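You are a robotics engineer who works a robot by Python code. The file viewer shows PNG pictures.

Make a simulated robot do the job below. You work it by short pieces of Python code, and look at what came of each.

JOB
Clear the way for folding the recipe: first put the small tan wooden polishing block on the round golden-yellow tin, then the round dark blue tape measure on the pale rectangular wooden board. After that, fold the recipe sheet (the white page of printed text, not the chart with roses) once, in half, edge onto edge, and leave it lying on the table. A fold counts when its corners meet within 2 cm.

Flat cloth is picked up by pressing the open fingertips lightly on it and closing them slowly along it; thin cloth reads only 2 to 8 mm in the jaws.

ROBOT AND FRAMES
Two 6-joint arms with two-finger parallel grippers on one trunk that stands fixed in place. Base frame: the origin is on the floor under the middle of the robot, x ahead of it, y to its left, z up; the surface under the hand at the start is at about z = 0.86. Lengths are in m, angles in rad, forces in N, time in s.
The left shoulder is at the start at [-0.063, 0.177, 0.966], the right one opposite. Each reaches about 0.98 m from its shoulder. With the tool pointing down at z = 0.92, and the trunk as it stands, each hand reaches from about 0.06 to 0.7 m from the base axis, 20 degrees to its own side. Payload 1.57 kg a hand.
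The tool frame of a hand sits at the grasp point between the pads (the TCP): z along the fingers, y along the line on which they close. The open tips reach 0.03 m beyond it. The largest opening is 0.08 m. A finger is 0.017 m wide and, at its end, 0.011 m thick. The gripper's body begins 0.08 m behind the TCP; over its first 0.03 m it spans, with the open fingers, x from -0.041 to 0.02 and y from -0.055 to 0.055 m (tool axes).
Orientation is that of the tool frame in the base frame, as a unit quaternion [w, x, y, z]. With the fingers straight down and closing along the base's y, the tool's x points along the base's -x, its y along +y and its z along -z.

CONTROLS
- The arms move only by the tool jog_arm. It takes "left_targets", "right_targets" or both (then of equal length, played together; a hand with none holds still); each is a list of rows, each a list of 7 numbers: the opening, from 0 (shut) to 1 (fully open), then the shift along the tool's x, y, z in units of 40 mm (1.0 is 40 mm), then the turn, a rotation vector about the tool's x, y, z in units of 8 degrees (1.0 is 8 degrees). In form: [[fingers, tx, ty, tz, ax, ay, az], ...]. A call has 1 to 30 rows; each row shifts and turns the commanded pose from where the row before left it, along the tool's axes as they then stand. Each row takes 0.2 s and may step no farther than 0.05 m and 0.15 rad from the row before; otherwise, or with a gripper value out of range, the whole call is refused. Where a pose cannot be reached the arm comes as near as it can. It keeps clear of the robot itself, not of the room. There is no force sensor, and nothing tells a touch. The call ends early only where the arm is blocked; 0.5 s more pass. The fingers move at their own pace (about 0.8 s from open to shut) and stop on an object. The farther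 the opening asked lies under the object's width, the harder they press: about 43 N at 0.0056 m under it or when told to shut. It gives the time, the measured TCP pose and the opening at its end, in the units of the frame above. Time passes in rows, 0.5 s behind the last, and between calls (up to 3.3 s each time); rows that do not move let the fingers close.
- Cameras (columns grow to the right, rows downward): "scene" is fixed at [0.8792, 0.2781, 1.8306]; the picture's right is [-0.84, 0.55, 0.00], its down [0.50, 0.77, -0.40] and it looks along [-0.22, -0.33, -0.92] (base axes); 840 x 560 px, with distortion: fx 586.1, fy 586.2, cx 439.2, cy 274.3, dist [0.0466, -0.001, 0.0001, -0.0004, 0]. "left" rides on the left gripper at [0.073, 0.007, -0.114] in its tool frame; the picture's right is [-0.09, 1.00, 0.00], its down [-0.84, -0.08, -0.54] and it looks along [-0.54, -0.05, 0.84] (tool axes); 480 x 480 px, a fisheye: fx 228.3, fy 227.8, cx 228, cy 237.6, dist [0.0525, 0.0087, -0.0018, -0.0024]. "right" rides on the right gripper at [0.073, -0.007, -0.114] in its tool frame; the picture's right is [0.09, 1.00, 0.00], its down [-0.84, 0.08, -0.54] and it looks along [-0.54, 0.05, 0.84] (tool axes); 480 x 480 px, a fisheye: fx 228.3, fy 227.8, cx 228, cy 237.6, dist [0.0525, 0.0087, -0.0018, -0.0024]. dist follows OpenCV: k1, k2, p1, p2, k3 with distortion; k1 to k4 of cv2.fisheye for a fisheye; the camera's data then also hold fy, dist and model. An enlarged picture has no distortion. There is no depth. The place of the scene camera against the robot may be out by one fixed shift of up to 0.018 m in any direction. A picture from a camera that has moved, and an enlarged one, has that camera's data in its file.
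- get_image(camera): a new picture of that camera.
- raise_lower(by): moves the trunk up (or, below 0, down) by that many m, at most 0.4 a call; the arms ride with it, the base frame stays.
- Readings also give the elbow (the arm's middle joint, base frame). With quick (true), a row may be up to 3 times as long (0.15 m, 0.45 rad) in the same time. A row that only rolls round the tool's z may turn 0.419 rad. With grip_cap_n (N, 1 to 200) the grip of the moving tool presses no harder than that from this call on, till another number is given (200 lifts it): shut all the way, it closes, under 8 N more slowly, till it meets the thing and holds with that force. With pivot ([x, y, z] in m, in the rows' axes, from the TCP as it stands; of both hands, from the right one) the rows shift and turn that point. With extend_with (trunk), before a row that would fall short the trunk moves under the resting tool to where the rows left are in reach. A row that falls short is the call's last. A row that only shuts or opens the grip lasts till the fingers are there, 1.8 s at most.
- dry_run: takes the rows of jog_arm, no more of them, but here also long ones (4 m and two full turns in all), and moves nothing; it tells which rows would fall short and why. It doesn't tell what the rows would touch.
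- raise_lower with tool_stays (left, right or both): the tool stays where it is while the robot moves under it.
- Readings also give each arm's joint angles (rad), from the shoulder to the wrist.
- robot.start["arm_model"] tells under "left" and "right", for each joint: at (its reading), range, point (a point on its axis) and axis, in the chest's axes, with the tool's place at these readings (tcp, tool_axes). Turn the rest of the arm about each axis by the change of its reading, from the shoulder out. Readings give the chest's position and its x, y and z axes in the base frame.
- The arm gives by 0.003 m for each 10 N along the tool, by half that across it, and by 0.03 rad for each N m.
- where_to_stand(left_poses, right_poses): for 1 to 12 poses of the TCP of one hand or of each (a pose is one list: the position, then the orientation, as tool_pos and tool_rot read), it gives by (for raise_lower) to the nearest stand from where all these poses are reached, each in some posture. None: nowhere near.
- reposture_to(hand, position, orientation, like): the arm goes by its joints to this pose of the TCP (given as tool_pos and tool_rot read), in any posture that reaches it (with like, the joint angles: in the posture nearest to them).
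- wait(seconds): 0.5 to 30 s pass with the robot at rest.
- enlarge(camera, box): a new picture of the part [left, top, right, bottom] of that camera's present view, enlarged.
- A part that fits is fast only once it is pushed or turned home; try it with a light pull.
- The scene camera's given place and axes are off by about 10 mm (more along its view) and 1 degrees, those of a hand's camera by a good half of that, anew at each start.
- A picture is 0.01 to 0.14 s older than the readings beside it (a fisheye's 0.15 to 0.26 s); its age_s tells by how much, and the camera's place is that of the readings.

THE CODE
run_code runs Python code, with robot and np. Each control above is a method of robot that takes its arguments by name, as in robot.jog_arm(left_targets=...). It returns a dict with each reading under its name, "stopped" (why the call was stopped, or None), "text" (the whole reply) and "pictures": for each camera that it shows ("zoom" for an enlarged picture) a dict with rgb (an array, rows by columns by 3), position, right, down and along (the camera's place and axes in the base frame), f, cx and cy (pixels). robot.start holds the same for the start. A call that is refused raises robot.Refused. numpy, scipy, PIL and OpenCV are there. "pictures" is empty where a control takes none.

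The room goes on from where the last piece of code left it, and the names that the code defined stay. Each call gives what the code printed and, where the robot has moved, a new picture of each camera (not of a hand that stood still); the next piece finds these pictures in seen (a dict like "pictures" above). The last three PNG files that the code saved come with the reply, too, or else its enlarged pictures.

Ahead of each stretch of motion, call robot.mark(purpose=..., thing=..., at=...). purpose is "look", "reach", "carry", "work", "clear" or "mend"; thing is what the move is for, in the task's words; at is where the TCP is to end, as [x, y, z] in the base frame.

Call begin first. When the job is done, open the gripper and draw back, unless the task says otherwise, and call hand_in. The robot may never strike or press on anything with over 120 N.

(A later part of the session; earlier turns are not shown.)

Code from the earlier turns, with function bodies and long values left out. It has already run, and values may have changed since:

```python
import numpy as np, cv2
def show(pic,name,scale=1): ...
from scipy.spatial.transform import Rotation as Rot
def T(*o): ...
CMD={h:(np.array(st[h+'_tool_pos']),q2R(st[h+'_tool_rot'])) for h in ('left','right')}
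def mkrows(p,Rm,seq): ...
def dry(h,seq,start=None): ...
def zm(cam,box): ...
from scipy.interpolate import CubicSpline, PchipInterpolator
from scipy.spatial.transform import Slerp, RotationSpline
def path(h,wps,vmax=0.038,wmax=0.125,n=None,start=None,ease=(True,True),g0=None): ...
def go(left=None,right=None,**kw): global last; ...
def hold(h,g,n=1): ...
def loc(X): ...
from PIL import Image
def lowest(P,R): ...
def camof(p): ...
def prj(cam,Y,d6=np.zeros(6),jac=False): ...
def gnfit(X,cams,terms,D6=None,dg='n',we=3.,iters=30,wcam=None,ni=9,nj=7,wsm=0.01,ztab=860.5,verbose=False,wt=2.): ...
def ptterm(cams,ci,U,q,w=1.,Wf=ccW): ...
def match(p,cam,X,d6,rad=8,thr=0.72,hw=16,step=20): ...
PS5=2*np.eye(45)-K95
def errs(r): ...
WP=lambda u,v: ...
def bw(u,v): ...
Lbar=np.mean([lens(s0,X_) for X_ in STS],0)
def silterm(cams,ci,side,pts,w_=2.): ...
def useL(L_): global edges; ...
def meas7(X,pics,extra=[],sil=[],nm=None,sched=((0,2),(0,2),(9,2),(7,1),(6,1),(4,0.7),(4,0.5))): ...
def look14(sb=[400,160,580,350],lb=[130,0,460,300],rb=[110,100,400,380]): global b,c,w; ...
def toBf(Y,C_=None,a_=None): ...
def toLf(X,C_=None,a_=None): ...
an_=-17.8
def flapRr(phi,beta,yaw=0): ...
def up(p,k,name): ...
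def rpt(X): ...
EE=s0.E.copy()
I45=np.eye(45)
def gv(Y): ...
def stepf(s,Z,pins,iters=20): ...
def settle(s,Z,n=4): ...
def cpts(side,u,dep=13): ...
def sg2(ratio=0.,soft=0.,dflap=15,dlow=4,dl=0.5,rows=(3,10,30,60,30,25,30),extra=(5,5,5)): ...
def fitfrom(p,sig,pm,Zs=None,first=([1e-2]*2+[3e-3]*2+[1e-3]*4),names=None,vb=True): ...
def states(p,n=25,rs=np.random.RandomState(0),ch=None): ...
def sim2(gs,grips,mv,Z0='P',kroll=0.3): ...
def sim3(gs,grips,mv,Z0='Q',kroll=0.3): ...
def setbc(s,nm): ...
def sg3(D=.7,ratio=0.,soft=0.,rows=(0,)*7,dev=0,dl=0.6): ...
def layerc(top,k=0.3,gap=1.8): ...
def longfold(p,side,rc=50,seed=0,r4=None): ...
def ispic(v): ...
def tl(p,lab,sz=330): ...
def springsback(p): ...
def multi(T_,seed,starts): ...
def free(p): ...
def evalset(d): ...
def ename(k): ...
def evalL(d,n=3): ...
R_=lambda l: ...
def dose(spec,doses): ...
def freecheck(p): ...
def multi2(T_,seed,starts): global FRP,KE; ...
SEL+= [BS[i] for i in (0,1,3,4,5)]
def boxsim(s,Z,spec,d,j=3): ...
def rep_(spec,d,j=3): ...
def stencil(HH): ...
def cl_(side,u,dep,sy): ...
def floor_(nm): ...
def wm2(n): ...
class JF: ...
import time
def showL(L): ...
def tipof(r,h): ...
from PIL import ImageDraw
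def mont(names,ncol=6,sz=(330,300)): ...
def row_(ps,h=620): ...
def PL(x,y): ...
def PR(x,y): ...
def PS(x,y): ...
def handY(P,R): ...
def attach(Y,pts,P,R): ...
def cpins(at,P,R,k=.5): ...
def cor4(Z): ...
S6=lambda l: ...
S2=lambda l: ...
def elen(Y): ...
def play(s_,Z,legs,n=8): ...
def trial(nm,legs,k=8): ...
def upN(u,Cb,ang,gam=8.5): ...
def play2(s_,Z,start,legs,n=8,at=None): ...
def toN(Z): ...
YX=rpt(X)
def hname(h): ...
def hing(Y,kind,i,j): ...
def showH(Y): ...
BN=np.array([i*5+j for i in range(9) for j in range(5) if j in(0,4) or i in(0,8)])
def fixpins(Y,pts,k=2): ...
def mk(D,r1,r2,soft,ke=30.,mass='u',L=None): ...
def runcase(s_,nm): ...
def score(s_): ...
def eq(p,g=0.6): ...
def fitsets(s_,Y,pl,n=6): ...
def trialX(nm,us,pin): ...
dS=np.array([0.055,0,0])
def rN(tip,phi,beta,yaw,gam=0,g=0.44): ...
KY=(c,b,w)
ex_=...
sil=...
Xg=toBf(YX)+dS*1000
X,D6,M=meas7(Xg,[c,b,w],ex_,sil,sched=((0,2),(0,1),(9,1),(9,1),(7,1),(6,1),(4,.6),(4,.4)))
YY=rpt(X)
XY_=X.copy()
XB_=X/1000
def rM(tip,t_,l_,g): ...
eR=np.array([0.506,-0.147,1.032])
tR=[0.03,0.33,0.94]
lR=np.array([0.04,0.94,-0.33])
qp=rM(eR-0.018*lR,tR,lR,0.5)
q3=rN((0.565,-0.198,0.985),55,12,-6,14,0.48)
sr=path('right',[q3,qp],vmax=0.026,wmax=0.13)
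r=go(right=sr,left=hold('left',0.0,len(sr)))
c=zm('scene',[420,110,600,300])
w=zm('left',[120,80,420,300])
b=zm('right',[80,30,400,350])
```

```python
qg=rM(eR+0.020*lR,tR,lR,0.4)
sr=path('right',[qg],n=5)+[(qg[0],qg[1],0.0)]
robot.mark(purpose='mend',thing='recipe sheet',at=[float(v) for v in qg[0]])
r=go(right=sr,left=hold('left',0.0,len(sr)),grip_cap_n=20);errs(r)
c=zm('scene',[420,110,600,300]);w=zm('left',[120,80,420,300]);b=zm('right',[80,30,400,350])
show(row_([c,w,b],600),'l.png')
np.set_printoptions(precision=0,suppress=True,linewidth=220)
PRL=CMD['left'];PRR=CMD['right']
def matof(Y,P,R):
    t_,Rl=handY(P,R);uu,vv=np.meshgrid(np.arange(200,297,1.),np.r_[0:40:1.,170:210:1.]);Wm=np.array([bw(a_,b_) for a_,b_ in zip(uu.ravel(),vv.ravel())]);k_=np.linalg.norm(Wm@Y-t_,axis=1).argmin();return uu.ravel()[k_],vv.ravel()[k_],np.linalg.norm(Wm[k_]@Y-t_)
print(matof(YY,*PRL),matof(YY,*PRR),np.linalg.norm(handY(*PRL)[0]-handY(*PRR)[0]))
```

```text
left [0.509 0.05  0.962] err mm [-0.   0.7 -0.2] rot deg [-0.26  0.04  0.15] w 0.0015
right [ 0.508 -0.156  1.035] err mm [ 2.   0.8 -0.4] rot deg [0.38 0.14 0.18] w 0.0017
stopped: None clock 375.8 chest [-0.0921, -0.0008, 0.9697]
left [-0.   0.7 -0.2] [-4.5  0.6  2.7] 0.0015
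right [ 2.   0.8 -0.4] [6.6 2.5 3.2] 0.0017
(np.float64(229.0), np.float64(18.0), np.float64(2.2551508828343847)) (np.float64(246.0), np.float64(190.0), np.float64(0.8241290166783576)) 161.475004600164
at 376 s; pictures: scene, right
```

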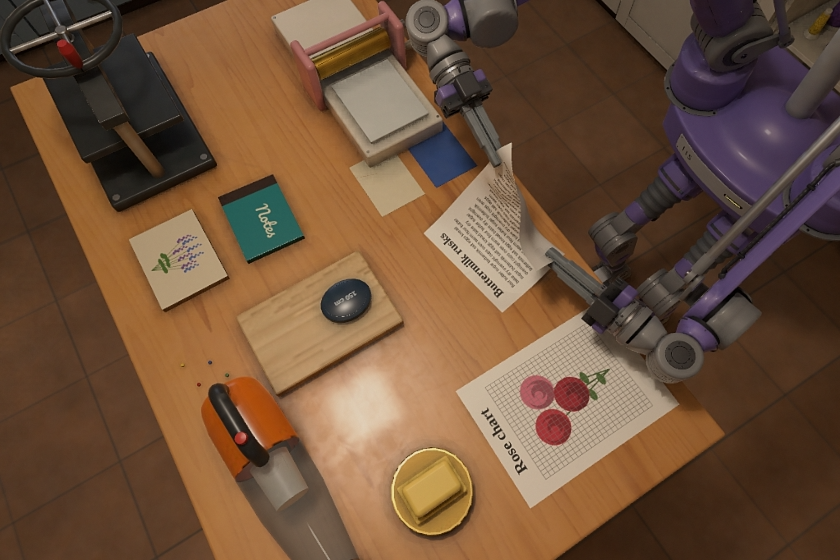

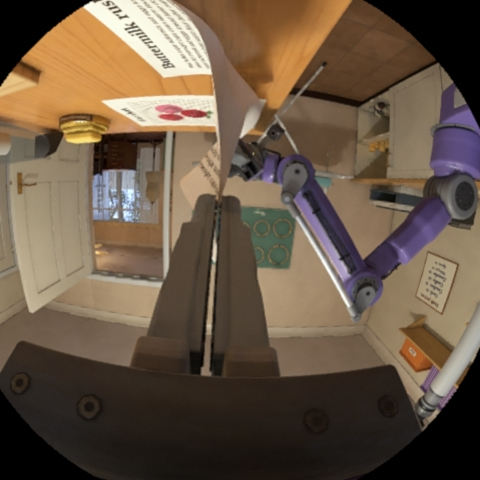

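```python
atL2=attach(YY,cpts('L',236,18),*PRL);atR2=attach(YY,cpts('R',246,20),*PRR);print([a_[1] for a_ in atL2+atR2])
Cb2=np.array([0.605,0.041]);A2=9.4
def urN(u,Cb,ang):
    a_=np.radians(ang);e1=np.array([np.cos(a_),np.sin(a_),0]);e2=np.array([-np.sin(a_),np.cos(a_),0])
    R=flapRr(u[3],u[4],u[5]+ang-an_);return np.array([Cb[0],Cb[1],0.861])+(u[0]*e1+u[1]*e2+u[2]*np.array([0,0,1.]))/1000-0.03*R[:,2],R
def interpPR(A_,B_,a_):
    R=Slerp([0,1],Rot.from_matrix([A_[1],B_[1]]))(a_).as_matrix();t_=(1-a_)*(A_[0]+0.03*A_[1][:,2])+a_*(B_[0]+0.03*B_[1][:,2]);return t_-0.03*R[:,2],R
def play3(s_,Z,WL,WR_,n=8):
    out=[];l0,r0=PRL,PRR
    for l1,r1 in zip(WL,WR_):
        for a_ in np.linspace(0,1,n+1)[1:]: Z=stepf(s_,Z,cpins(atL2,*interpPR(l0,l1,a_),k=1)+cpins(atR2,*interpPR(r0,r1,a_),k=1),iters=20)
        out.append(Z);l0,r0=l1,r1
    pl=cpins(atL2,*l0,k=1)+cpins(atR2,*r0,k=1)
    for f_ in (.1,.01,.002): Z=stepf(s_,Z,[(a_,b_,np.array(k_)*f_) for a_,b_,k_ in pl])
    out.append(settle(s_,Z));return out
def tr3(ul,ur,ms=(0,1,3,5,8,9,14,15,16,17)):
    WL=[upN(u,Cb2,A2) for u in ul];WR_=[urN(u,Cb2,A2) for u in ur]
    o=[play3(SEL[m][0],YY.copy(),WL,WR_) for m in ms]
    for k_ in range(len(ul)+1): print(k_,'Bx',np.array([gv(Z[k_])[0][0] for Z in o]),'Ax',np.array([gv(Z[k_])[1][0] for Z in o]),'Az',np.array([Z[k_][44,2] for Z in o]))
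    return o
ul=[(-100,-18,98,35,8,0),(-76,-20,62,0,14,0),(-60,-20,32,-15,18,0)];ur=[(-90,-179,108,38,8,0),(-62,-181,60,0,16,0),(-46,-181,26,-15,21,0)]
t0=time.time();MUT=0.3;o=tr3(ul,ur);MUT=0.7;o=tr3(ul,ur);MUT=0.3;print(time.time()-t0)
```

```text
[array([ -1.,   0., -15.]), array([-14.,   0., -16.]), array([-7.,  0.,  0.]), array([  7.,   0., -18.]), array([ -7.,   0., -19.]), array([-0.,  0., -0.])]
0 Bx [-69. -56. -63. -51. -56. -52. -48. -51. -61. -55.] Ax [-90. -62. -88. -65. -79. -68. -45. -58. -54. -46.] Az [152. 146. 156. 150. 146. 147. 134. 144. 141. 139.]
1 Bx [-28. -21. -21. -15. -16. -15. -13. -17. -25. -20.] Ax [-26. -22. -20. -17. -24. -24.  -9. -20. -17.  -5.] Az [77. 82. 81. 78. 70. 84. 61. 87. 80. 66.]
2 Bx [ -6. -17. -12.  -4.  -6.  -4. -13. -14. -12. -16.] Ax [-6.  1.  4. -1. -2.  2.  7.  5.  1.  9.] Az [28. 33. 33. 28. 30. 43. 34. 39. 31. 28.]
3 Bx [ -4. -12.  11.  -5.  -2.   7.  -3.  13. -19. -16.] Ax [ 4.  9. 29.  5.  3. 23.  3. 20. -7. -1.] Az [45. 30. 28. 25. 47. 40. 19. 24.  8.  9.]
0 Bx [-67. -61. -72. -50. -56. -57. -49. -48. -58. -54.] Ax [-78. -62. -67. -45. -65. -61. -31. -37. -41. -36.] Az [151. 155. 156. 148. 144. 154. 132. 141. 139. 138.]
1 Bx [-27. -24. -32. -15. -19. -22. -16. -18. -24. -21.] Ax [-28.  -7.  -4.  -2. -24. -12.   1.   1.  -5.  -0.] Az [77. 82. 82. 77. 70. 92. 59. 67. 69. 65.]
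2 Bx [ -9. -24. -27.  -3.  -6. -11. -17.  -3. -17.  -6.] Ax [-8. 13. 16. 16. -6. 13. 18. 15. 11. 13.] Az [29. 34. 33. 28. 25. 39. 34. 42. 31. 43.]
3 Bx [ -4.  -3.  -8.   1.  -2.   6.  -2.  13. -19.   3.] Ax [ 4. 16. 14. 15.  4. 23. 15. 20. -6. 16.] Az [44. 42. 34. 43. 45. 40. 44. 24.  8. 22.]
14.25826120376587
at 376 s; pictures: none, as the robot has not moved
```

```python
np.set_printoptions(precision=3,suppress=True,linewidth=220)
WL=[upN(u,Cb2,A2) for u in ul];WR_=[urN(u,Cb2,A2) for u in ur]
def both(WLs,WRs,ns,gl=0.0,gr=0.0):
    """rows for both hands through shared waypoints; ns rows per leg, eased"""
    l=[CMD['left']]+WLs;r_=[CMD['right']]+WRs;T_=np.r_[0,np.cumsum(ns)];N=T_[-1]+2
    v=np.ones(N);v[0]=.4;v[1]=.75;v[-1]=.3;v[-2]=.6;v[-3]=.9;tt=np.cumsum(v)/v.sum()*T_[-1];out=[]
    for ws,g in ((l,gl),(r_,gr)):
        fp=PchipInterpolator(T_,np.array([p+0.03*R[:,2] for p,R in ws]));fr=Slerp(T_,Rot.from_matrix([R for p,R in ws]));sq=[]
        for t in tt: R=fr(min(t,T_[-1])).as_matrix();sq.append((fp(t)-0.03*R[:,2],R,g))
        out.append(sq)
    return out
sl,sr=both(WL[:2],WR_[:2],[9,7])
tp=lambda q:q[0]+0.03*q[1][:,2]
print(np.array([np.linalg.norm(tp(a_)-tp(b_)) for a_,b_ in zip(sl,sr)])*1000,min(lowest(*q[:2]) for q in sl+sr),min((q[0]+q[1]@[0.073,0,-0.114])[2] for q in sl+sr))
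d_=robot.dry_run(left_targets=mkrows(*CMD['left'],sl),right_targets=mkrows(*CMD['right'],sr))['text'];print(d_)
if d_.startswith('every'):
    robot.mark(purpose='work',thing='recipe sheet',at=[float(v) for v in sr[-1][0]])
    r=go(left=sl,right=sr);errs(r)
    look14([390,170,580,360],[100,40,400,340],[80,30,400,350])
```

```text
[161.017 160.348 159.795 159.561 159.582 159.799 160.162 160.627 161.157 161.723 162.286 162.702 162.885 162.822 162.538 162.132 161.8   161.62 ] 0.8952376735649535 0.9138948200078046
every row is in reach
left [0.525 0.037 0.931] err mm [0.8 0.3 0.7] rot deg [-0.11 -0.01 -0.28] w 0.0015
right [ 0.579 -0.175  0.93 ] err mm [0.5 1.3 1.1] rot deg [0.18 0.01 0.51] w 0.0017
stopped: None clock 379.9 chest [-0.092, -0.0008, 0.9697]
left [0.8 0.3 0.7] [-1.9 -0.2 -4.8] 0.0015
right [0.5 1.3 1.1] [3.1 0.3 8.9] 0.0017
at 380 s; pictures: scene, right, left, w.png
```

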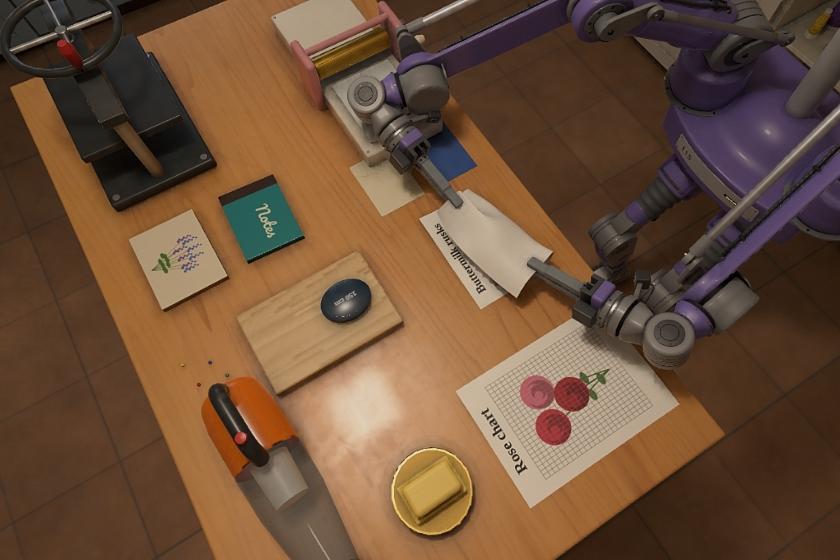

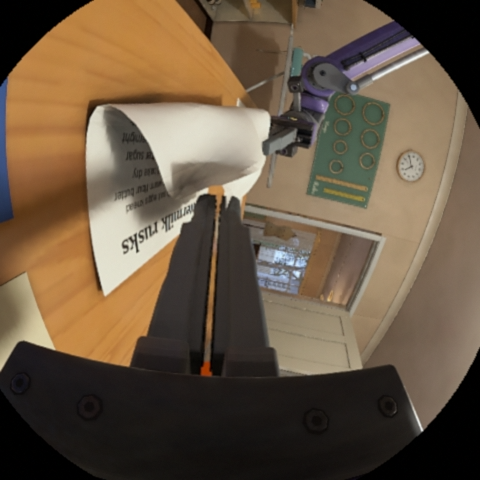

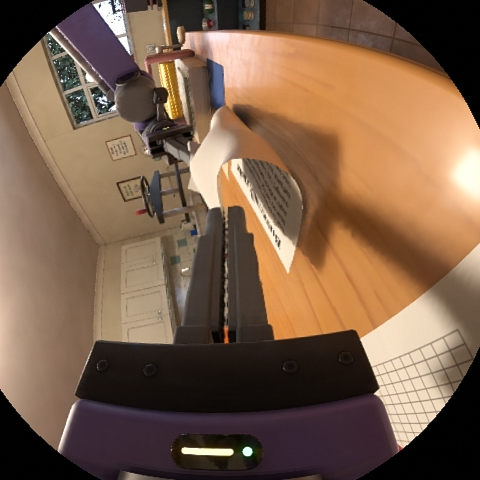

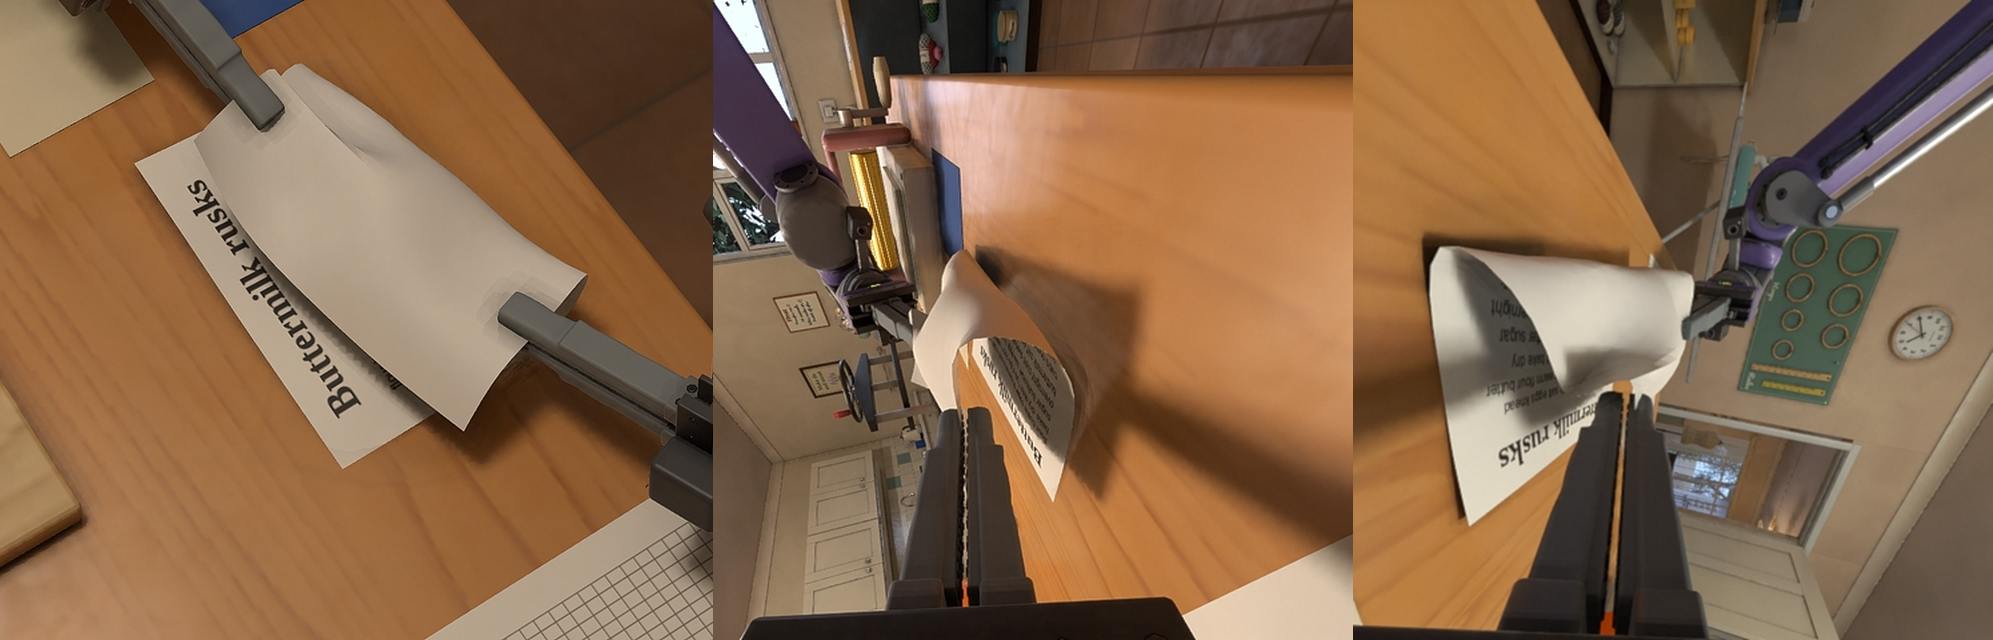

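```python
c=zm('scene',[410,180,560,320]);w=zm('left',[160,90,340,280]);b=zm('right',[70,80,300,310])
up(c,1.6,'c.png');up(w,2,'l.png');up(b,2,'r.png')
```

```text
at 380 s; pictures: c.png, l.png, r.png
```

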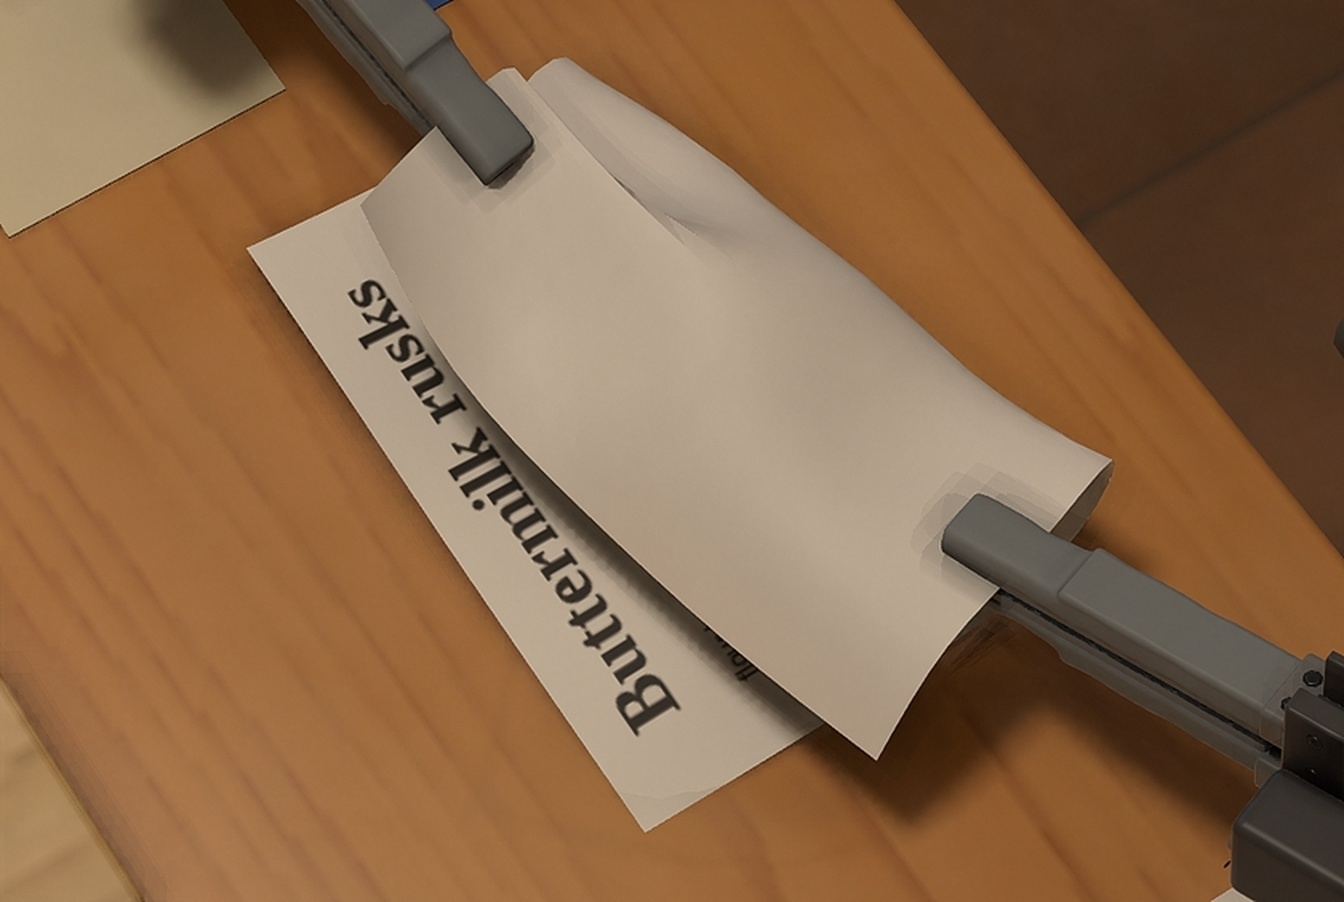

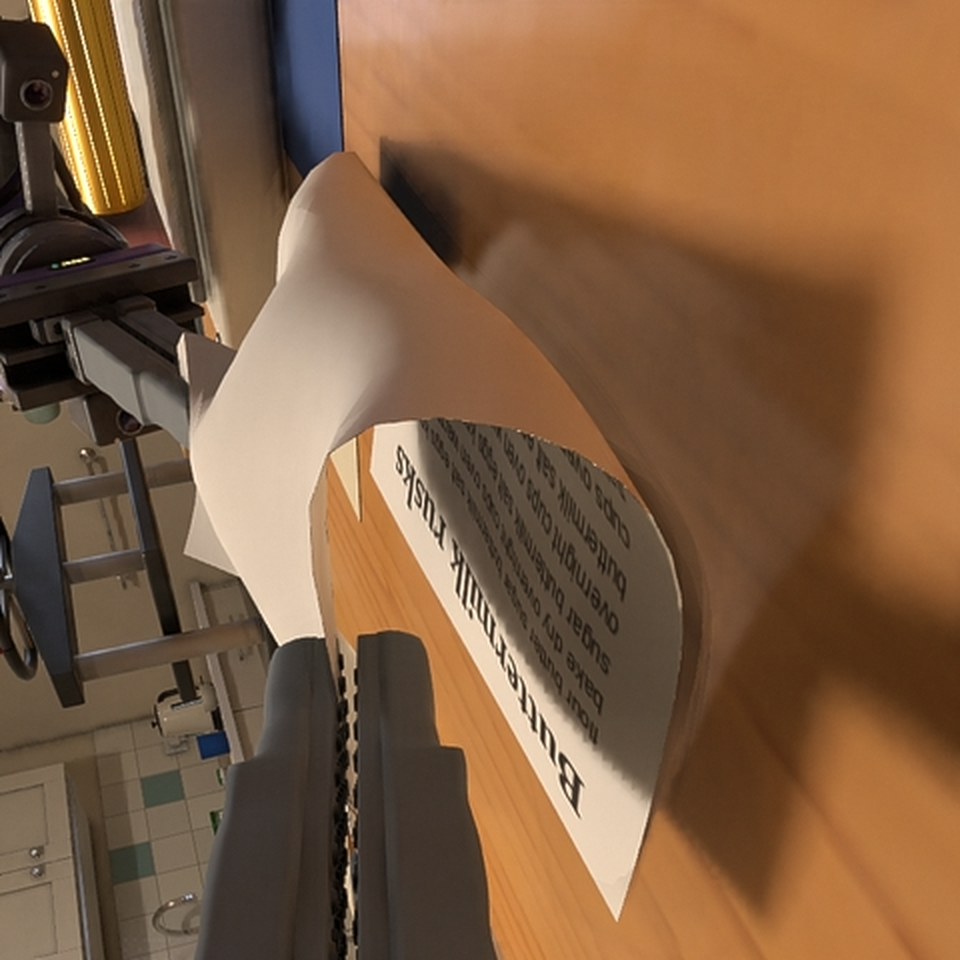

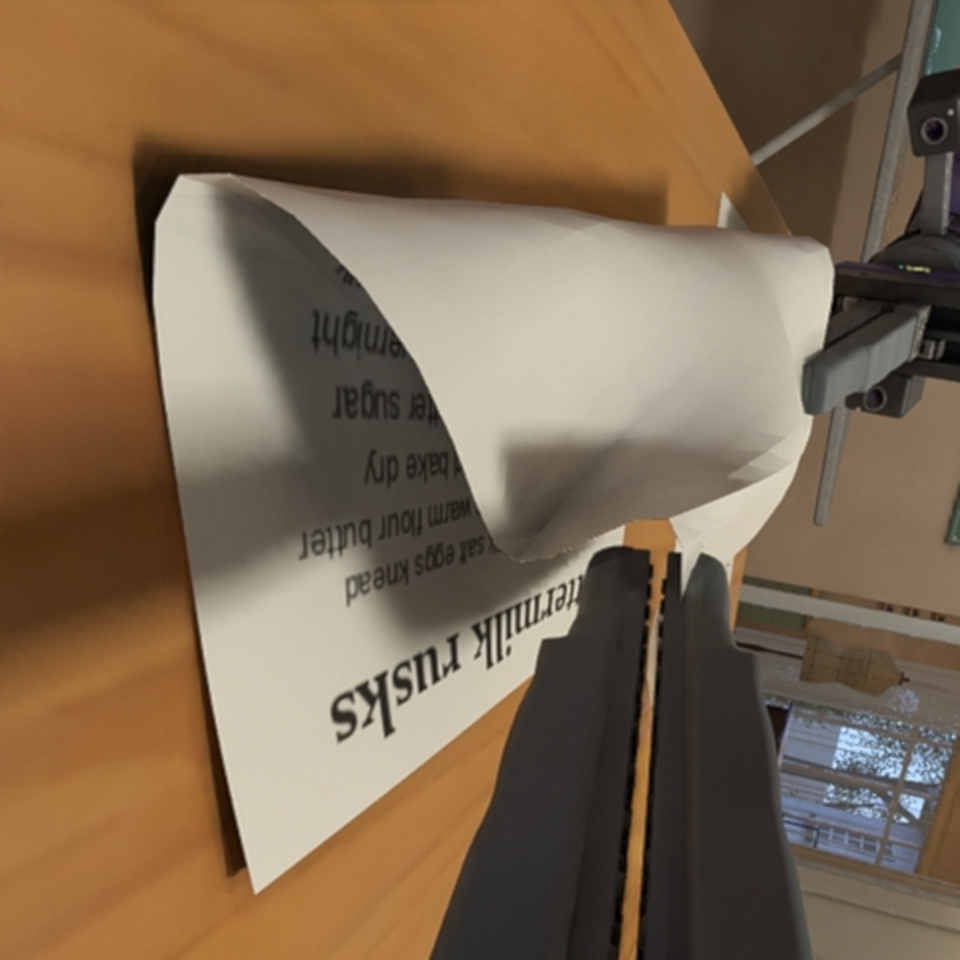

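```python
KZ=(c,b,w)
np.set_printoptions(precision=1,suppress=True,linewidth=220)
exY,silY=ex_,sil
def refit(X,pics,extra,sil,sched,nm=None):
    cams=[camof(p) for p in pics];D6=np.zeros((len(pics),6));wc=np.array([[3]*6]+[[1/5,1/5,1/5,1/2,1/2,1/2]]*(len(pics)-1))
    for rad,we,ws in sched:
        DD=[]
        if rad:
            M=[match(p,cams[i],PS5@X,D6[i],rad=rad) for i,p in enumerate(pics[:nm])]
            for i,m in enumerate(M):
                if len(m[0]):
                    k=np.linalg.norm(m[3],axis=1)<(0.7 if rad<5 else rad*0.4)
                    if k.sum(): DD.append((i,m[0][k],m[1][k],2 if rad<7 else 0.7))
        tt=[ptterm(cams,ci,U,q,w_,WP) for ci,U,q,w_ in DD+extra]+[silterm(cams,*a_) for a_ in sil]
        X,D6,cs=gnfit(X,cams,tt,D6,'b',we,wcam=wc,ni=9,nj=5,wsm=ws)
    print([len(d_[1]) for d_ in DD],cs.round(0));return X,D6,M
Xs=XY_.copy().reshape(9,5,3)
X,D6,M=refit(XY_,list(KY),exY,silY,((9,.3,.1),(9,.2,.1),(9,.15,.08),(7,.15,.06),(6,.15,.05),(4,.15,.05)))
showL(elen(X));np.set_printoptions(precision=0,suppress=True,linewidth=220);showH(toLf(X))
print(M[0][4].shape)
ims=[np.array(Image.fromarray(m[4].astype(np.uint8)).convert('RGB')) for m in M[:2]]
for im,m in zip(ims,M):
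    for (u_,v_) in m[0]: cv2.circle(im,(int(v_/0.4),int(u_/0.4)),3,(255,0,0),-1)
    for i in range(9): cv2.line(im,(0,int(i*37.125/0.4)),(20,int(i*37.125/0.4)),(0,255,0),2)
show(np.hstack(ims),'c.png',1.3)
```

```text
[240, 55, 45] [ 5.  4.  3.  1.  2.  1.  0.  6.  1.  1.  1.  4.  1.  2.  0.  6.  0. 54.  4.]
diag dir {np.int64(-1)}
0 lat [ 0.2 -0.5 -0.8 -0.3] | lon [-0.9 -0.1 -1.1 -0.9 -0.3] | dia [-0.3 -0.4 -0.8 -0. ]
1 lat [-0.6 -0.4 -1.4  1.5] | lon [ 0.2 -1.  -0.2 -0.2 -0.1] | dia [-0.1 -0.6 -0.9  0.3]
2 lat [ 0.1 -0.6 -0.6  0.2] | lon [-1.7 -0.2  0.4  0.1  0.2] | dia [-1.  -0.4 -0.4  0.1]
3 lat [-0.6  0.2 -0.8  0.2] | lon [ 1.8 -2.4 -4.9  1.2  0.7] | dia [-0.2 -1.1 -4.9  0.9]
4 lat [-0.   0.7 -1.9 -0.3] | lon [-4.7 -5.7  2.3 -2.5 -4.5] | dia [-0.7 -1.5 -1.5 -2.1]
5 lat [-0.5 -2.2  1.9 -1.3] | lon [ 1.1 -1.1 -2.1 -0.3  0.6] | dia [-0.9  0.   1.2 -1.1]
6 lat [-0.5  3.  -0.8 -1. ] | lon [ 0.9 -1.  -1.8 -2.4 -0.2] | dia [-2.1 -1.4 -1.  -1.1]
7 lat [-3.9  1.8 -1.  -0.7] | lon [ 1.  -1.5 -0.  -0.3  1.4] | dia [-1.2  2.6  0.8 -0.9]
8 lat [-1.4  3.1  0.3 -0.9] | lon  | dia 
0 lat  lon [-2. -1. -1.] dia [2. 4. 5. 4.]
1 lat [ 1.  4.  6. 10.] lon [-4. -2. -4.] dia [ 8.  7.  9. 14.]
2 lat [15. 10.  0. -3.] lon [-1.  5. -3.] dia [ 0. -3. 10. 13.]
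3 lat [11. 24. 47. 15.] lon [-10. -12.  18.] dia [ 13.  38. -26.  -8.]
4 lat [63. 22.  6. 60.] lon [ 15.  -4. -17.] dia [-11. -44.  56. -37.]
5 lat [42. 89.  2. -5.] lon [-18.  55. -12.] dia [ 13. -53. -45.  10.]
6 lat [-20.  16.  43.  21.] lon [-36.  37.   2.] dia [-16.  -8. -17.  -6.]
7 lat [25. 23. 26. 20.] lon [-36.  36.   6.] dia [ -9. -15. -13. -49.]
8 lat  lon  dia 
(743, 526, 3)
at 380 s; pictures: c.png
```

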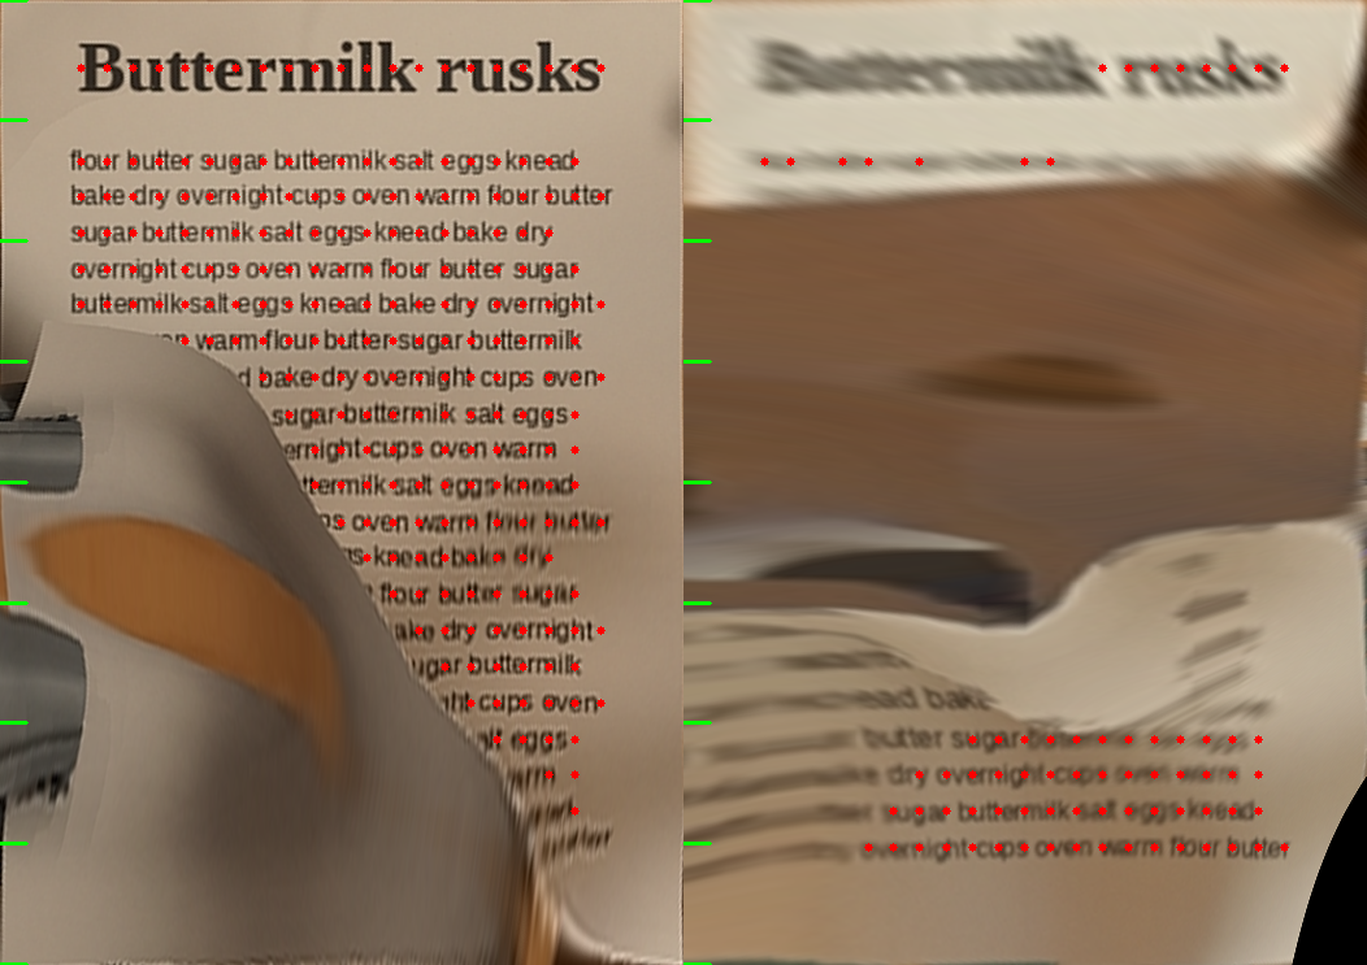

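```python
np.set_printoptions(precision=0,suppress=True,linewidth=220)
YY2=toLf(X);c,b,w=KZ
for nm,o in [('D',[(c,*S6([(247,248)])[0]),(b,*S2([(256,894)])[0])]),('C',[(c,*S6([(645,833)])[0]),(w,*S2([(617,921)])[0])]),('A',[(c,*S6([(361,206)])[0]),(w,*S2([(184,553)])[0])]),('apexR',[(c,*S6([(562,57)])[0]),(b,*S2([(200,174)])[0])]),('v6R',[(c,*S6([(512,68)])[0]),(w,*S2([(184,335)])[0])]),('v5L',[(c,*S6([(1112,462)])[0]),(w,*S2([(335,448)])[0])])]:
    X_=T(*o);print(nm,loc(X_[0]).round(0),(X_[0]*1000).round(0),np.array(X_[1])*1000)
def lenof(Y): return np.linalg.norm(Y[EE[:,0]]-Y[EE[:,1]],axis=1)
ZM=[]
for Yi,nm in ((YY,'YY'),(YY2,'YY2')):
  for D,r1,r2,soft in [(4,1,1,.1),(4,1,2.5,.1),(6,1,2,1.),(6,1,1,.7)]:
    s_=mk(D,r1,r2,soft,L=lenof(Yi));o=play3(s_,Yi.copy(),WL[:2],WR_[:2]);Z=o[1];ZM.append((s_,Z))
    print(nm,D,r1,r2,soft,cor4(Z),'right edge z',Z[4::5,2],'v5',np.array([hing(Z,'lat',5,j) for j in range(4)]))
```

```text
D [   3. -210.    5.] [ 632. -192.  866.] [0. 0.]
C [-60. -11.  -0.] [633.  17. 861.] [0. 0.]
A [ -22. -173.   82.] [ 619. -148.  943.] [0. 0.]
apexR [-100. -245.   11.] [ 523. -194.  872.] [1. 1.]
v6R [ -75. -212.   68.] [ 557. -170.  929.] [0. 0.]
v5L [-197.  -59.   63.] [487.  14. 924.] [0. 0.]
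YY 4 1 1 0.1 C[-40. -64.   1.] D[ -54. -272.    3.] B[-102.   -0.   66.] A[ -10. -181.   65.] right edge z [ 3.  4. 10. 32. 62. 61. 66. 67. 65.] v5 [ 50.  94.  -5. -10.]
YY 4 1 2.5 0.1 C[-90. -40.   1.] D[ -57. -246.    1.] B[-103.   -1.   60.] A[ -11. -180.   67.] right edge z [ 1.  1.  4. 26. 54. 56. 66. 68. 67.] v5 [49. 88. -7. -7.]
YY 6 1 2 1.0 C[-61. -45.   1.] D[ -48. -254.    2.] B[-102.   -1.   61.] A[ -11. -181.   68.] right edge z [ 2.  3.  6. 25. 57. 58. 65. 68. 68.] v5 [ 60.  99.  -3. -10.]
YY 6 1 1 0.7 C[-38. -66.   1.] D[ -55. -274.    4.] B[-102.   -0.   67.] A[ -11. -181.   65.] right edge z [ 4.  5. 10. 33. 62. 62. 66. 67. 65.] v5 [ 48.  93.  -6. -11.]
YY2 4 1 1 0.1 C[-46. -31.   1.] D[ -18. -237.    1.] B[-101.   -2.   73.] A[ -11. -181.   72.] right edge z [ 1.  1.  1. 11. 47. 52. 66. 68. 72.] v5 [ 42.  55. -10.  -8.]
YY2 4 1 2.5 0.1 C[-66. -17.   1.] D[ -13. -219.    1.] B[-101.   -2.   71.] A[ -11. -180.   74.] right edge z [ 1.  1.  1.  9. 43. 49. 65. 68. 74.] v5 [ 36.  51. -10.  -7.]
YY2 6 1 2 1.0 C[-63. -16.   1.] D[ -10. -218.    1.] B[-101.   -2.   73.] A[ -11. -181.   74.] right edge z [ 1.  1.  1. 12. 44. 50. 65. 68. 74.] v5 [34. 50. -9. -8.]
YY2 6 1 1 0.7 C[-45. -31.   1.] D[ -18. -237.    1.] B[-101.   -2.   74.] A[ -11. -181.   72.] right edge z [ 1.  1.  1. 12. 48. 53. 66. 68. 72.] v5 [41. 55. -9. -8.]
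at 380 s; pictures: none, as the robot has not moved
```

```python
ex_=[(0,np.array([[297,0],[0,210.],[0,0],[297,210]]),S6([(877,760),(247,248),(645,833),(361,206)]),3),
(1,np.array([[0,210.]]),S2([(256,894)]),2),
(2,np.array([[0,0.],[297,210],[0,210]]),S2([(617,921),(184,553),(370,470)]),1.5)]
sil=[(1,'R',S2([(235,800),(200,620),(172,440),(153,290),(155,220),(178,178),(228,176),(300,225),(380,315),(440,420),(480,510),(505,550),(570,548),(625,522)]),1.),
(1,'F',S2([(350,820),(450,742),(520,687)]),1.),
(2,'L',S2([(645,830),(672,720),(683,630),(672,555),(640,497),(590,460),(520,432),(440,419),(380,424),(335,448),(327,520),(330,600)]),1.),
(2,'F',S2([(550,800),(480,675),(410,545)]),1.),
(0,'N',S6([(385,260),(425,330),(480,403),(560,490),(660,585),(760,672),(830,728)]),1.5),
(0,'L',S6([(720,785),(810,730),(905,705),(945,645),(990,597),(1060,520),(1100,475),(1090,520)]),1.5),
(0,'R',S6([(300,222),(360,195),(395,165),(430,133),(495,77),(545,66)]),1.5),
(0,'F',S6([(330,370),(450,545),(570,722)]),1.5)]
s_,Z=ZM[6];Zg=Z.copy()
pl=cpins(atL2,*WL[1],k=1)+cpins(atR2,*WR_[1],k=1)
tgts=[(I45[4],[3,-210,6]),(I45[0],[-60,-11,1]),(I45[19],[-100,-245,12]),(I45[29],[-60,-218,35]),(I45[34],[-75,-212,68]),(I45[28],[-90,-170,45])]
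P0_=[W@Zg for W,_ in tgts]
for a_ in np.linspace(0,1,6)[1:]: Zg=stepf(s_,Zg,pl+[(W,p0+a_*(np.array(p1)-p0),[.1]*3) for (W,p1),p0 in zip(tgts,P0_)],iters=25)
X,D6,M=refit(toBf(Zg),[c,b,w],ex_,sil,((0,1,.03),(0,.5,.03),(9,.5,.02),(9,.4,.02),(6,.3,.02),(4,.3,.02)))
YZ=rpt(X);print(D6.round(1));showH(YZ);np.set_printoptions(precision=1,suppress=True,linewidth=220);showL(elen(X))
def drawmesh(X,pics,name,D6,h=700):
    ims=[]
    for i,p in enumerate(pics):
        k=h/p['rgb'].shape[0];im=Image.fromarray(p['rgb']).resize((int(p['rgb'].shape[1]*k),h),Image.LANCZOS);dr=ImageDraw.Draw(im);cam=camof(p);tt=np.linspace(0,1,80)
        for Uc,col in [(np.c_[297*tt,0*tt+v_],'red') for v_ in (0,210)]+[(np.c_[0*tt+u_*37.125,210*tt],cl) for u_,cl in ((0,'red'),(8,'red'),(3,'blue'),(4,'green'),(5,'yellow'),(6,'cyan'))]:
            q=prj(cam,WP(Uc[:,0],Uc[:,1])@X,D6[i],True)[0];dr.line([tuple((a+.5)*k-.5) for a in q],fill=col)
        ims.append(np.array(im))
    show(np.hstack(ims),name)
drawmesh(X,[c,b,w],'l.png',D6,600)
```

```text
[21, 44, 32] [ 0.  2.  4.  0.  0.  0.  0.  0.  1.  1.  1.  0.  1.  0. 11.  0. 18.  1.]
[[ 2.  5.  5.  6.  8.]
 [ 2.  6.  3.  3.  4.]
 [ 3.  1.  3.  4.  4.]
 [10. 22. 12.  8.  7.]
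 [33. 35. 40. 43. 37.]
 [69. 71. 72. 54. 42.]
 [66. 81. 89. 87. 71.]
 [72. 62. 69. 58. 71.]
 [45. 45. 43. 50. 85.]]
[[ -60.  -11.    2.  -28. -110.    5.    3. -210.    8.]
 [ -94.  -23.    2.  -63. -121.    3.  -32. -220.    4.]
 [-131.  -35.    3.  -97. -132.    3.  -66. -231.    4.]
 [-166.  -47.   10. -132. -143.   12. -103. -244.    7.]
 [-194.  -54.   33. -155. -153.   40.  -88. -231.   37.]
 [-198.  -59.   69. -138. -142.   72.  -61. -205.   42.]
 [-167.  -37.   66. -112. -121.   89.  -79. -214.   71.]
 [-135.  -17.   72.  -85. -104.   69.  -46. -197.   71.]
 [-117.   -1.   45.  -62.  -90.   43.  -22. -172.   85.]]
 v1[-1 -3  7  8] v2[18 36 11  6] v3[ 1  8 43 70] v4[61 58 47 39] v5[ 78  43  -9 -58] v6[   7   58   96 -177] v7[ 18  -6 -11  12] other 79
B-C [-57.  10.  43.] 72.1 A-D [-25.  37.  77.] 88.8
[[-0.  0.  0.  0. -0.  0.]
 [ 0. -3. -1. -1.  0.  2.]
 [ 0. -0.  0.  0.  0.  1.]]
0 lat  lon [-4.  6.  1.] dia [ 2. -8. -2. -1.]
1 lat [-1. -3.  7.  8.] lon [-2. -3.  1.] dia [-11.  11.   0.  -2.]
2 lat [18. 36. 11.  6.] lon [-6. 13.  4.] dia [ 32. -31.  -8.  -2.]
3 lat [ 1.  8. 43. 70.] lon [-13. -15. -18.] dia [-22.  36.  32.  59.]
4 lat [61. 58. 47. 39.] lon [ -7.  -5. -14.] dia [31. 18. 51. 12.]
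5 lat [ 78.  43.  -9. -58.] lon [18. 33. 23.] dia [-25. -13. -48. -79.]
6 lat [   7.   58.   96. -177.] lon [-22.  11.  12.] dia [ 51.   2.  28. -70.]
7 lat [ 18.  -6. -11.  12.] lon [-6. 13. -6.] dia [-28.  22. -40. -47.]
8 lat  lon  dia 
diag dir {np.int64(-1)}
0 lat [-0.8 -0.2 -1.   0.1] | lon [-0.5  0.3 -0.9 -0.9 -0.8] | dia [-1.1 -1.1 -1.5 -0.6]
1 lat [-0.3 -0.8 -1.1 -0.1] | lon [ 1.3  5.6 -1.  -1.2 -1.6] | dia [-0.3  0.9 -1.5 -1.4]
2 lat [ 1.6 -2.9 -0.7 -0.3] | lon [ 0.6 -1.1  0.1  0.8  1.9] | dia [-1.   0.5 -0.3  0.2]
3 lat [ 0.6 -0.7 -0.4  0.1] | lon [-0.4 -0.3  0.9 -0.4 -1.1] | dia [-1.2 -0.4 -0.7 -0.6]
4 lat [ 2.2  0.2 -0.5 -0.7] | lon [-1.1  0.8  0.8  0.1  0.7] | dia [-2.9 -1.5 -1.  -2. ]
5 lat [-1.9 -0.8 -0.6  0.4] | lon [ 1.2  0.   0.7 -0.4 -1.2] | dia [-0.4 -0.8 -1.   0.6]
6 lat [-1.  -1.  -0.4 -1. ] | lon [ 1.1  0.4  0.4 -0.7  0.1] | dia [-0.9 -0.1 -0.1 -0.1]
7 lat [-1.2 -1.2 -0.6 -0.8] | lon [-0.3  0.5  0.1 -0.5  0.1] | dia [-0.2  0.6 -0.3  0.3]
8 lat [ 0.2 -0.1  0.4 -0.6] | lon  | dia
at 380 s; pictures: none, as the robot has not moved
```

View /workdir/runs/start0/l.png

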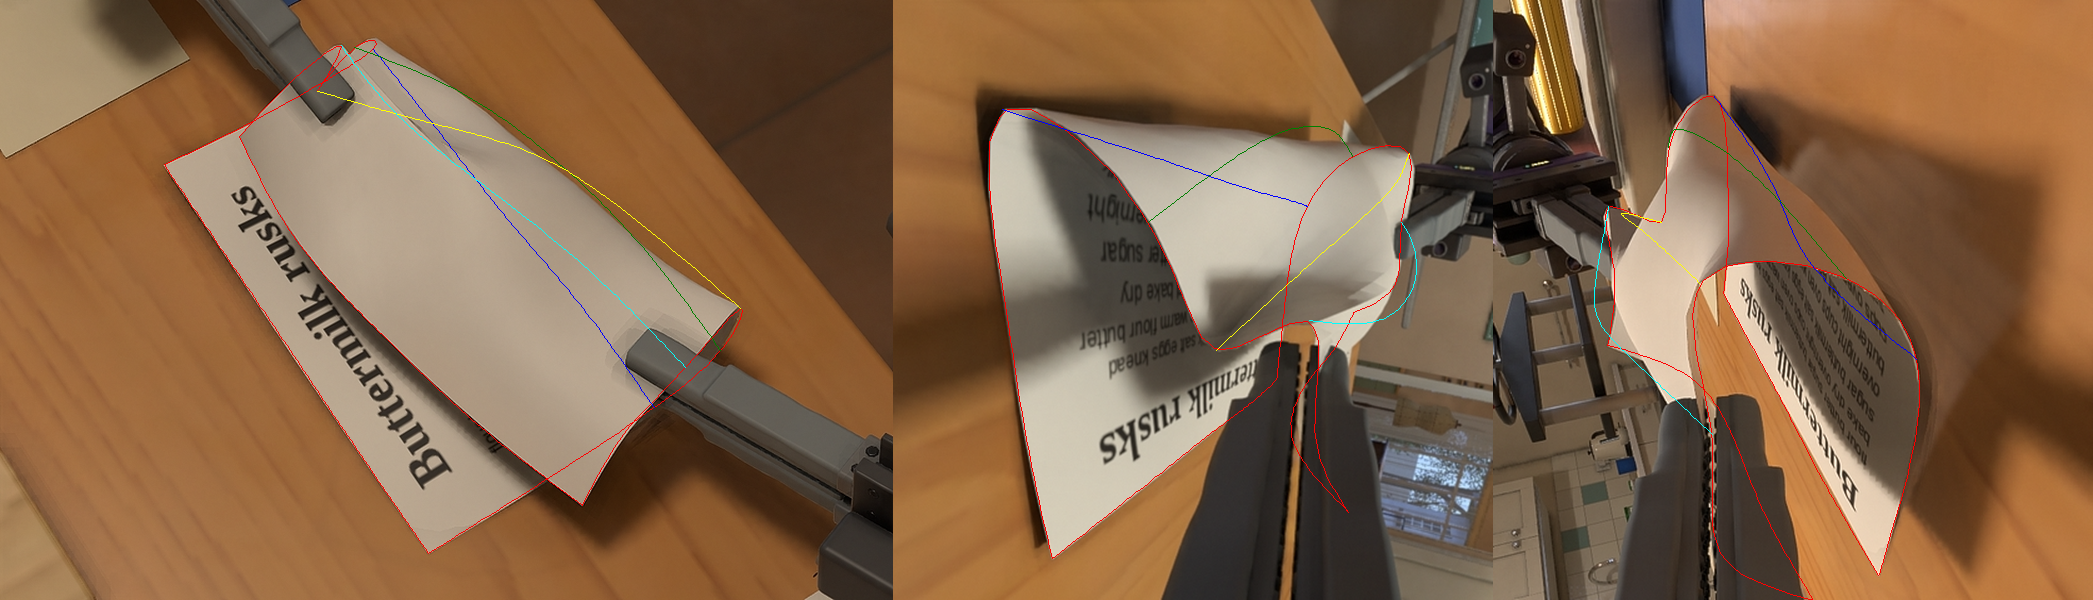

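```python
np.set_printoptions(precision=0,suppress=True,linewidth=220)
useL(Lbar);X,D6,M=refit(X,[c,b,w],ex_,sil,((9,1,.02),(6,.7,.02),(4,.6,.02)));useL(None);YZ=toLf(X);showH(YZ)
atL3=attach(YZ,cpts('L',232,18),*WL[1]);atR3=attach(YZ,cpts('R',246,20),*WR_[1]);print([a_[1] for a_ in atL3+atR3],matof(YZ,*WL[1]),matof(YZ,*WR_[1]))
def run2(s_,Z,legs,st,atl,atr,n=8):
    out=[];l0,r0=st
    for l1,r1 in legs:
        for a_ in np.linspace(0,1,n+1)[1:]:
            pl=[]
            if l1 is not None: pl+=cpins(atl,*interpPR(l0,l1,a_),k=1)
            if r1 is not None: pl+=cpins(atr,*interpPR(r0,r1,a_),k=1)
            Z=stepf(s_,Z,pl,iters=20)
        out.append(Z);l0=l1 or l0;r0=r1 or r0
    return out
PZ=[]
for D,r1,r2,soft in [(4,1,1,.1),(4,1,2.5,.1),(6,1,2,1.),(6,1,1,.7),(5,1,3,1.),(3,2,2,.7)]:
    s_=mk(D,r1,r2,soft,L=lenof(YZ)*.5+Lbar*.5);Z=run2(s_,YZ.copy(),[(WL[1],WR_[1])],(WL[1],WR_[1]),atL3,atR3,n=3)[0];PZ.append((s_,Z));print(D,r1,r2,soft,'rms',np.sqrt(((Z-YZ)[BN]**2).sum(1).mean()).round(1),cor4(Z),'v5',np.array([hing(Z,'lat',5,j) for j in range(4)]))
def tz(nm,legs):
    o=[run2(s_,Z,legs,(WL[1],WR_[1]),atL3,atR3)[-1] for s_,Z in PZ];print(nm,'Bx',np.array([gv(Z)[0][0] for Z in o]),'Ax',np.array([gv(Z)[1][0] for Z in o]),'Bz',np.array([Z[40,2] for Z in o]),'Az',np.array([Z[44,2] for Z in o]),'v5R',np.array([hing(Z,'lat',5,3) for Z in o]),'v6R',np.array([hing(Z,'lat',6,3) for Z in o]));return o
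uL=lambda *u:upN(u,Cb2,A2);uR=lambda *u:urN(u,Cb2,A2)
tz('stay',[(WL[1],WR_[1])]);tz('left cw12',[(uL(-76,-20,62,0,14,-12),WR_[1])]);tz('left cw20',[(uL(-76,-20,62,0,14,-20),WR_[1])]);tz('left off',[(None,WR_[1])]);tz('right off',[(WL[1],None)])
tz('left cw12 out 6',[(uL(-76,-14,62,0,14,-12),WR_[1])]);tz('left cw12 fwd 20',[(uL(-56,-20,62,0,14,-12),WR_[1])]);_=tz('right up30',[(uL(-76,-20,62,0,14,-12),uR(-62,-181,60,30,16,0))])
```

```text
[21, 26, 24] [ 0.  1.  1.  0.  0.  0.  0.  0.  1.  0.  2.  1.  1.  0.  5.  0. 18.  1.]
0 lat  lon [-4.  6.  2.] dia [  7. -12.  -3.   1.]
1 lat [-3.  8.  7.  8.] lon [-11.   7.   1.] dia [ 2. -4.  2. -3.]
2 lat [ 5. -1.  4.  5.] lon [-7.  4. -0.] dia [-11.   7.  -1.   1.]
3 lat [37. 34. 51. 69.] lon [ -5.  -8. -16.] dia [ 4. 19. 23. 61.]
4 lat [39. 40. 45. 47.] lon [ -9. -13. -17.] dia [21. 29. 64.  4.]
5 lat [ 87.  45. -21. -70.] lon [19. 32. 25.] dia [-22. -15. -58. -65.]
6 lat [ 13.  57.  98. 173.] lon [-18.  15.   2.] dia [ 40.  -5.  29. -61.]
7 lat [23. -1.  4.  9.] lon [-2. 14. -4.] dia [-34.  34. -53. -44.]
8 lat  lon  dia 
[array([  4.,   0., -16.]), array([-10.,   0., -15.]), array([-2.,  0., -2.]), array([  8.,   0., -19.]), array([ -6.,   0., -19.]), array([ 1.,  0., -1.])] (np.float64(230.0), np.float64(17.0), np.float64(6.276053049271984)) (np.float64(247.0), np.float64(189.0), np.float64(3.210172423989255))
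4 1 1 0.1 rms 20.6 C[-55. -17.   1.] D[ -10. -221.    1.] B[-105.    1.   59.] A[ -13. -184.   58.] v5 [43. 34. 12. -7.]
4 1 2.5 0.1 rms 19.5 C[-55. -13.   1.] D[  -5. -216.    1.] B[-106.   -1.   49.] A[ -13. -183.   56.] v5 [48. 46. 46. 32.]
6 1 2 1.0 rms 20.0 C[-67. -10.   1.] D[  -9. -210.    1.] B[-106.   -1.   50.] A[ -13. -183.   58.] v5 [38. 36. 37. 26.]
6 1 1 0.7 rms 23.7 C[-55. -24.   1.] D[ -19. -230.    1.] B[-105.    0.   55.] A[ -13. -184.   58.] v5 [38. 29. 10. -6.]
5 1 3 1.0 rms 21.5 C[-76.  -7.   1.] D[ -10. -205.    1.] B[-106.   -1.   51.] A[ -13. -184.   58.] v5 [33. 30. 30. 22.]
3 2 2 0.7 rms 20.1 C[-59. -13.   1.] D[  -8. -216.    1.] B[-105.    1.   60.] A[ -13. -184.   59.] v5 [35. 27.  9. -9.]
stay Bx [-48. -48. -35. -46. -26. -40.] Ax [ 7. -1.  3. 15.  4.  4.] Bz [58. 49. 50. 55. 51. 60.] Az [57. 57. 58. 58. 58. 59.] v5R [-8. 33. 26. -6. 23. -9.] v6R [36. 32. 32. 32. 33. 39.]
left cw12 Bx [-48. -46. -34. -44. -25. -38.] Ax [10. -1.  3. 16.  4.  5.] Bz [57. 48. 49. 55. 50. 60.] Az [58. 56. 57. 59. 58. 60.] v5R [-8. 36. 30. -6. 27. -9.] v6R [34. 31. 31. 32. 32. 38.]
left cw20 Bx [-48. -45. -33. -43. -24. -35.] Ax [14. -1.  3. 17.  4.  7.] Bz [56. 48. 49. 55. 49. 59.] Az [59. 57. 57. 59. 58. 61.] v5R [-9. 38. 32. -7. 30. -9.] v6R [32. 30. 30. 31. 31. 36.]
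left off Bx [-56. -55. -43. -56. -34. -44.] Ax [ 6. -3.  1. 12. -0.  3.] Bz [37. 22. 27. 29. 15. 22.] Az [55. 53. 53. 55. 48. 55.] v5R [-2. 41. 35. 31. 35. -2.] v6R [35. 23. 24. 19. 22. 37.]
right off Bx [-52. -48. -35. -49. -27. -41.] Ax [10. -8.  0. 14. -1.  1.] Bz [45. 45. 49. 48. 48. 49.] Az [ 3. 25. 29.  3. 25. 10.] v5R [-5. 32. 22. 15. 22. -4.] v6R [27. 28. 24. 13. 23. 29.]
left cw12 out 6 Bx [-58. -50. -38. -53. -28. -44.] Ax [10. -1.  3. 15.  4.  4.] Bz [52. 49. 50. 47. 50. 49.] Az [55. 55. 55. 55. 55. 55.] v5R [-3. 33. 27. 24. 26. 23.] v6R [33. 26. 25. 20. 26. 29.]
left cw12 fwd 20 Bx [-47. -36. -27. -43. -17. -24.] Ax [17.  2.  6. 24.  6. 13.] Bz [54. 47. 48. 52. 49. 56.] Az [53. 54. 55. 55. 56. 57.] v5R [-7. 34. 27. -5. 25. -7.] v6R [39. 36. 35. 35. 36. 40.]
right up30 Bx [-49. -42. -30. -46. -21. -38.] Ax [ 6. -4.  0. 13.  1.  2.] Bz [58. 69. 68. 56. 68. 60.] Az [78. 77. 77. 78. 77. 78.] v5R [-12.  47.  39. -10.  39. -11.] v6R [ 13. -10.  -7.  12.  -5.  17.]
at 380 s; pictures: none, as the robot has not moved
```

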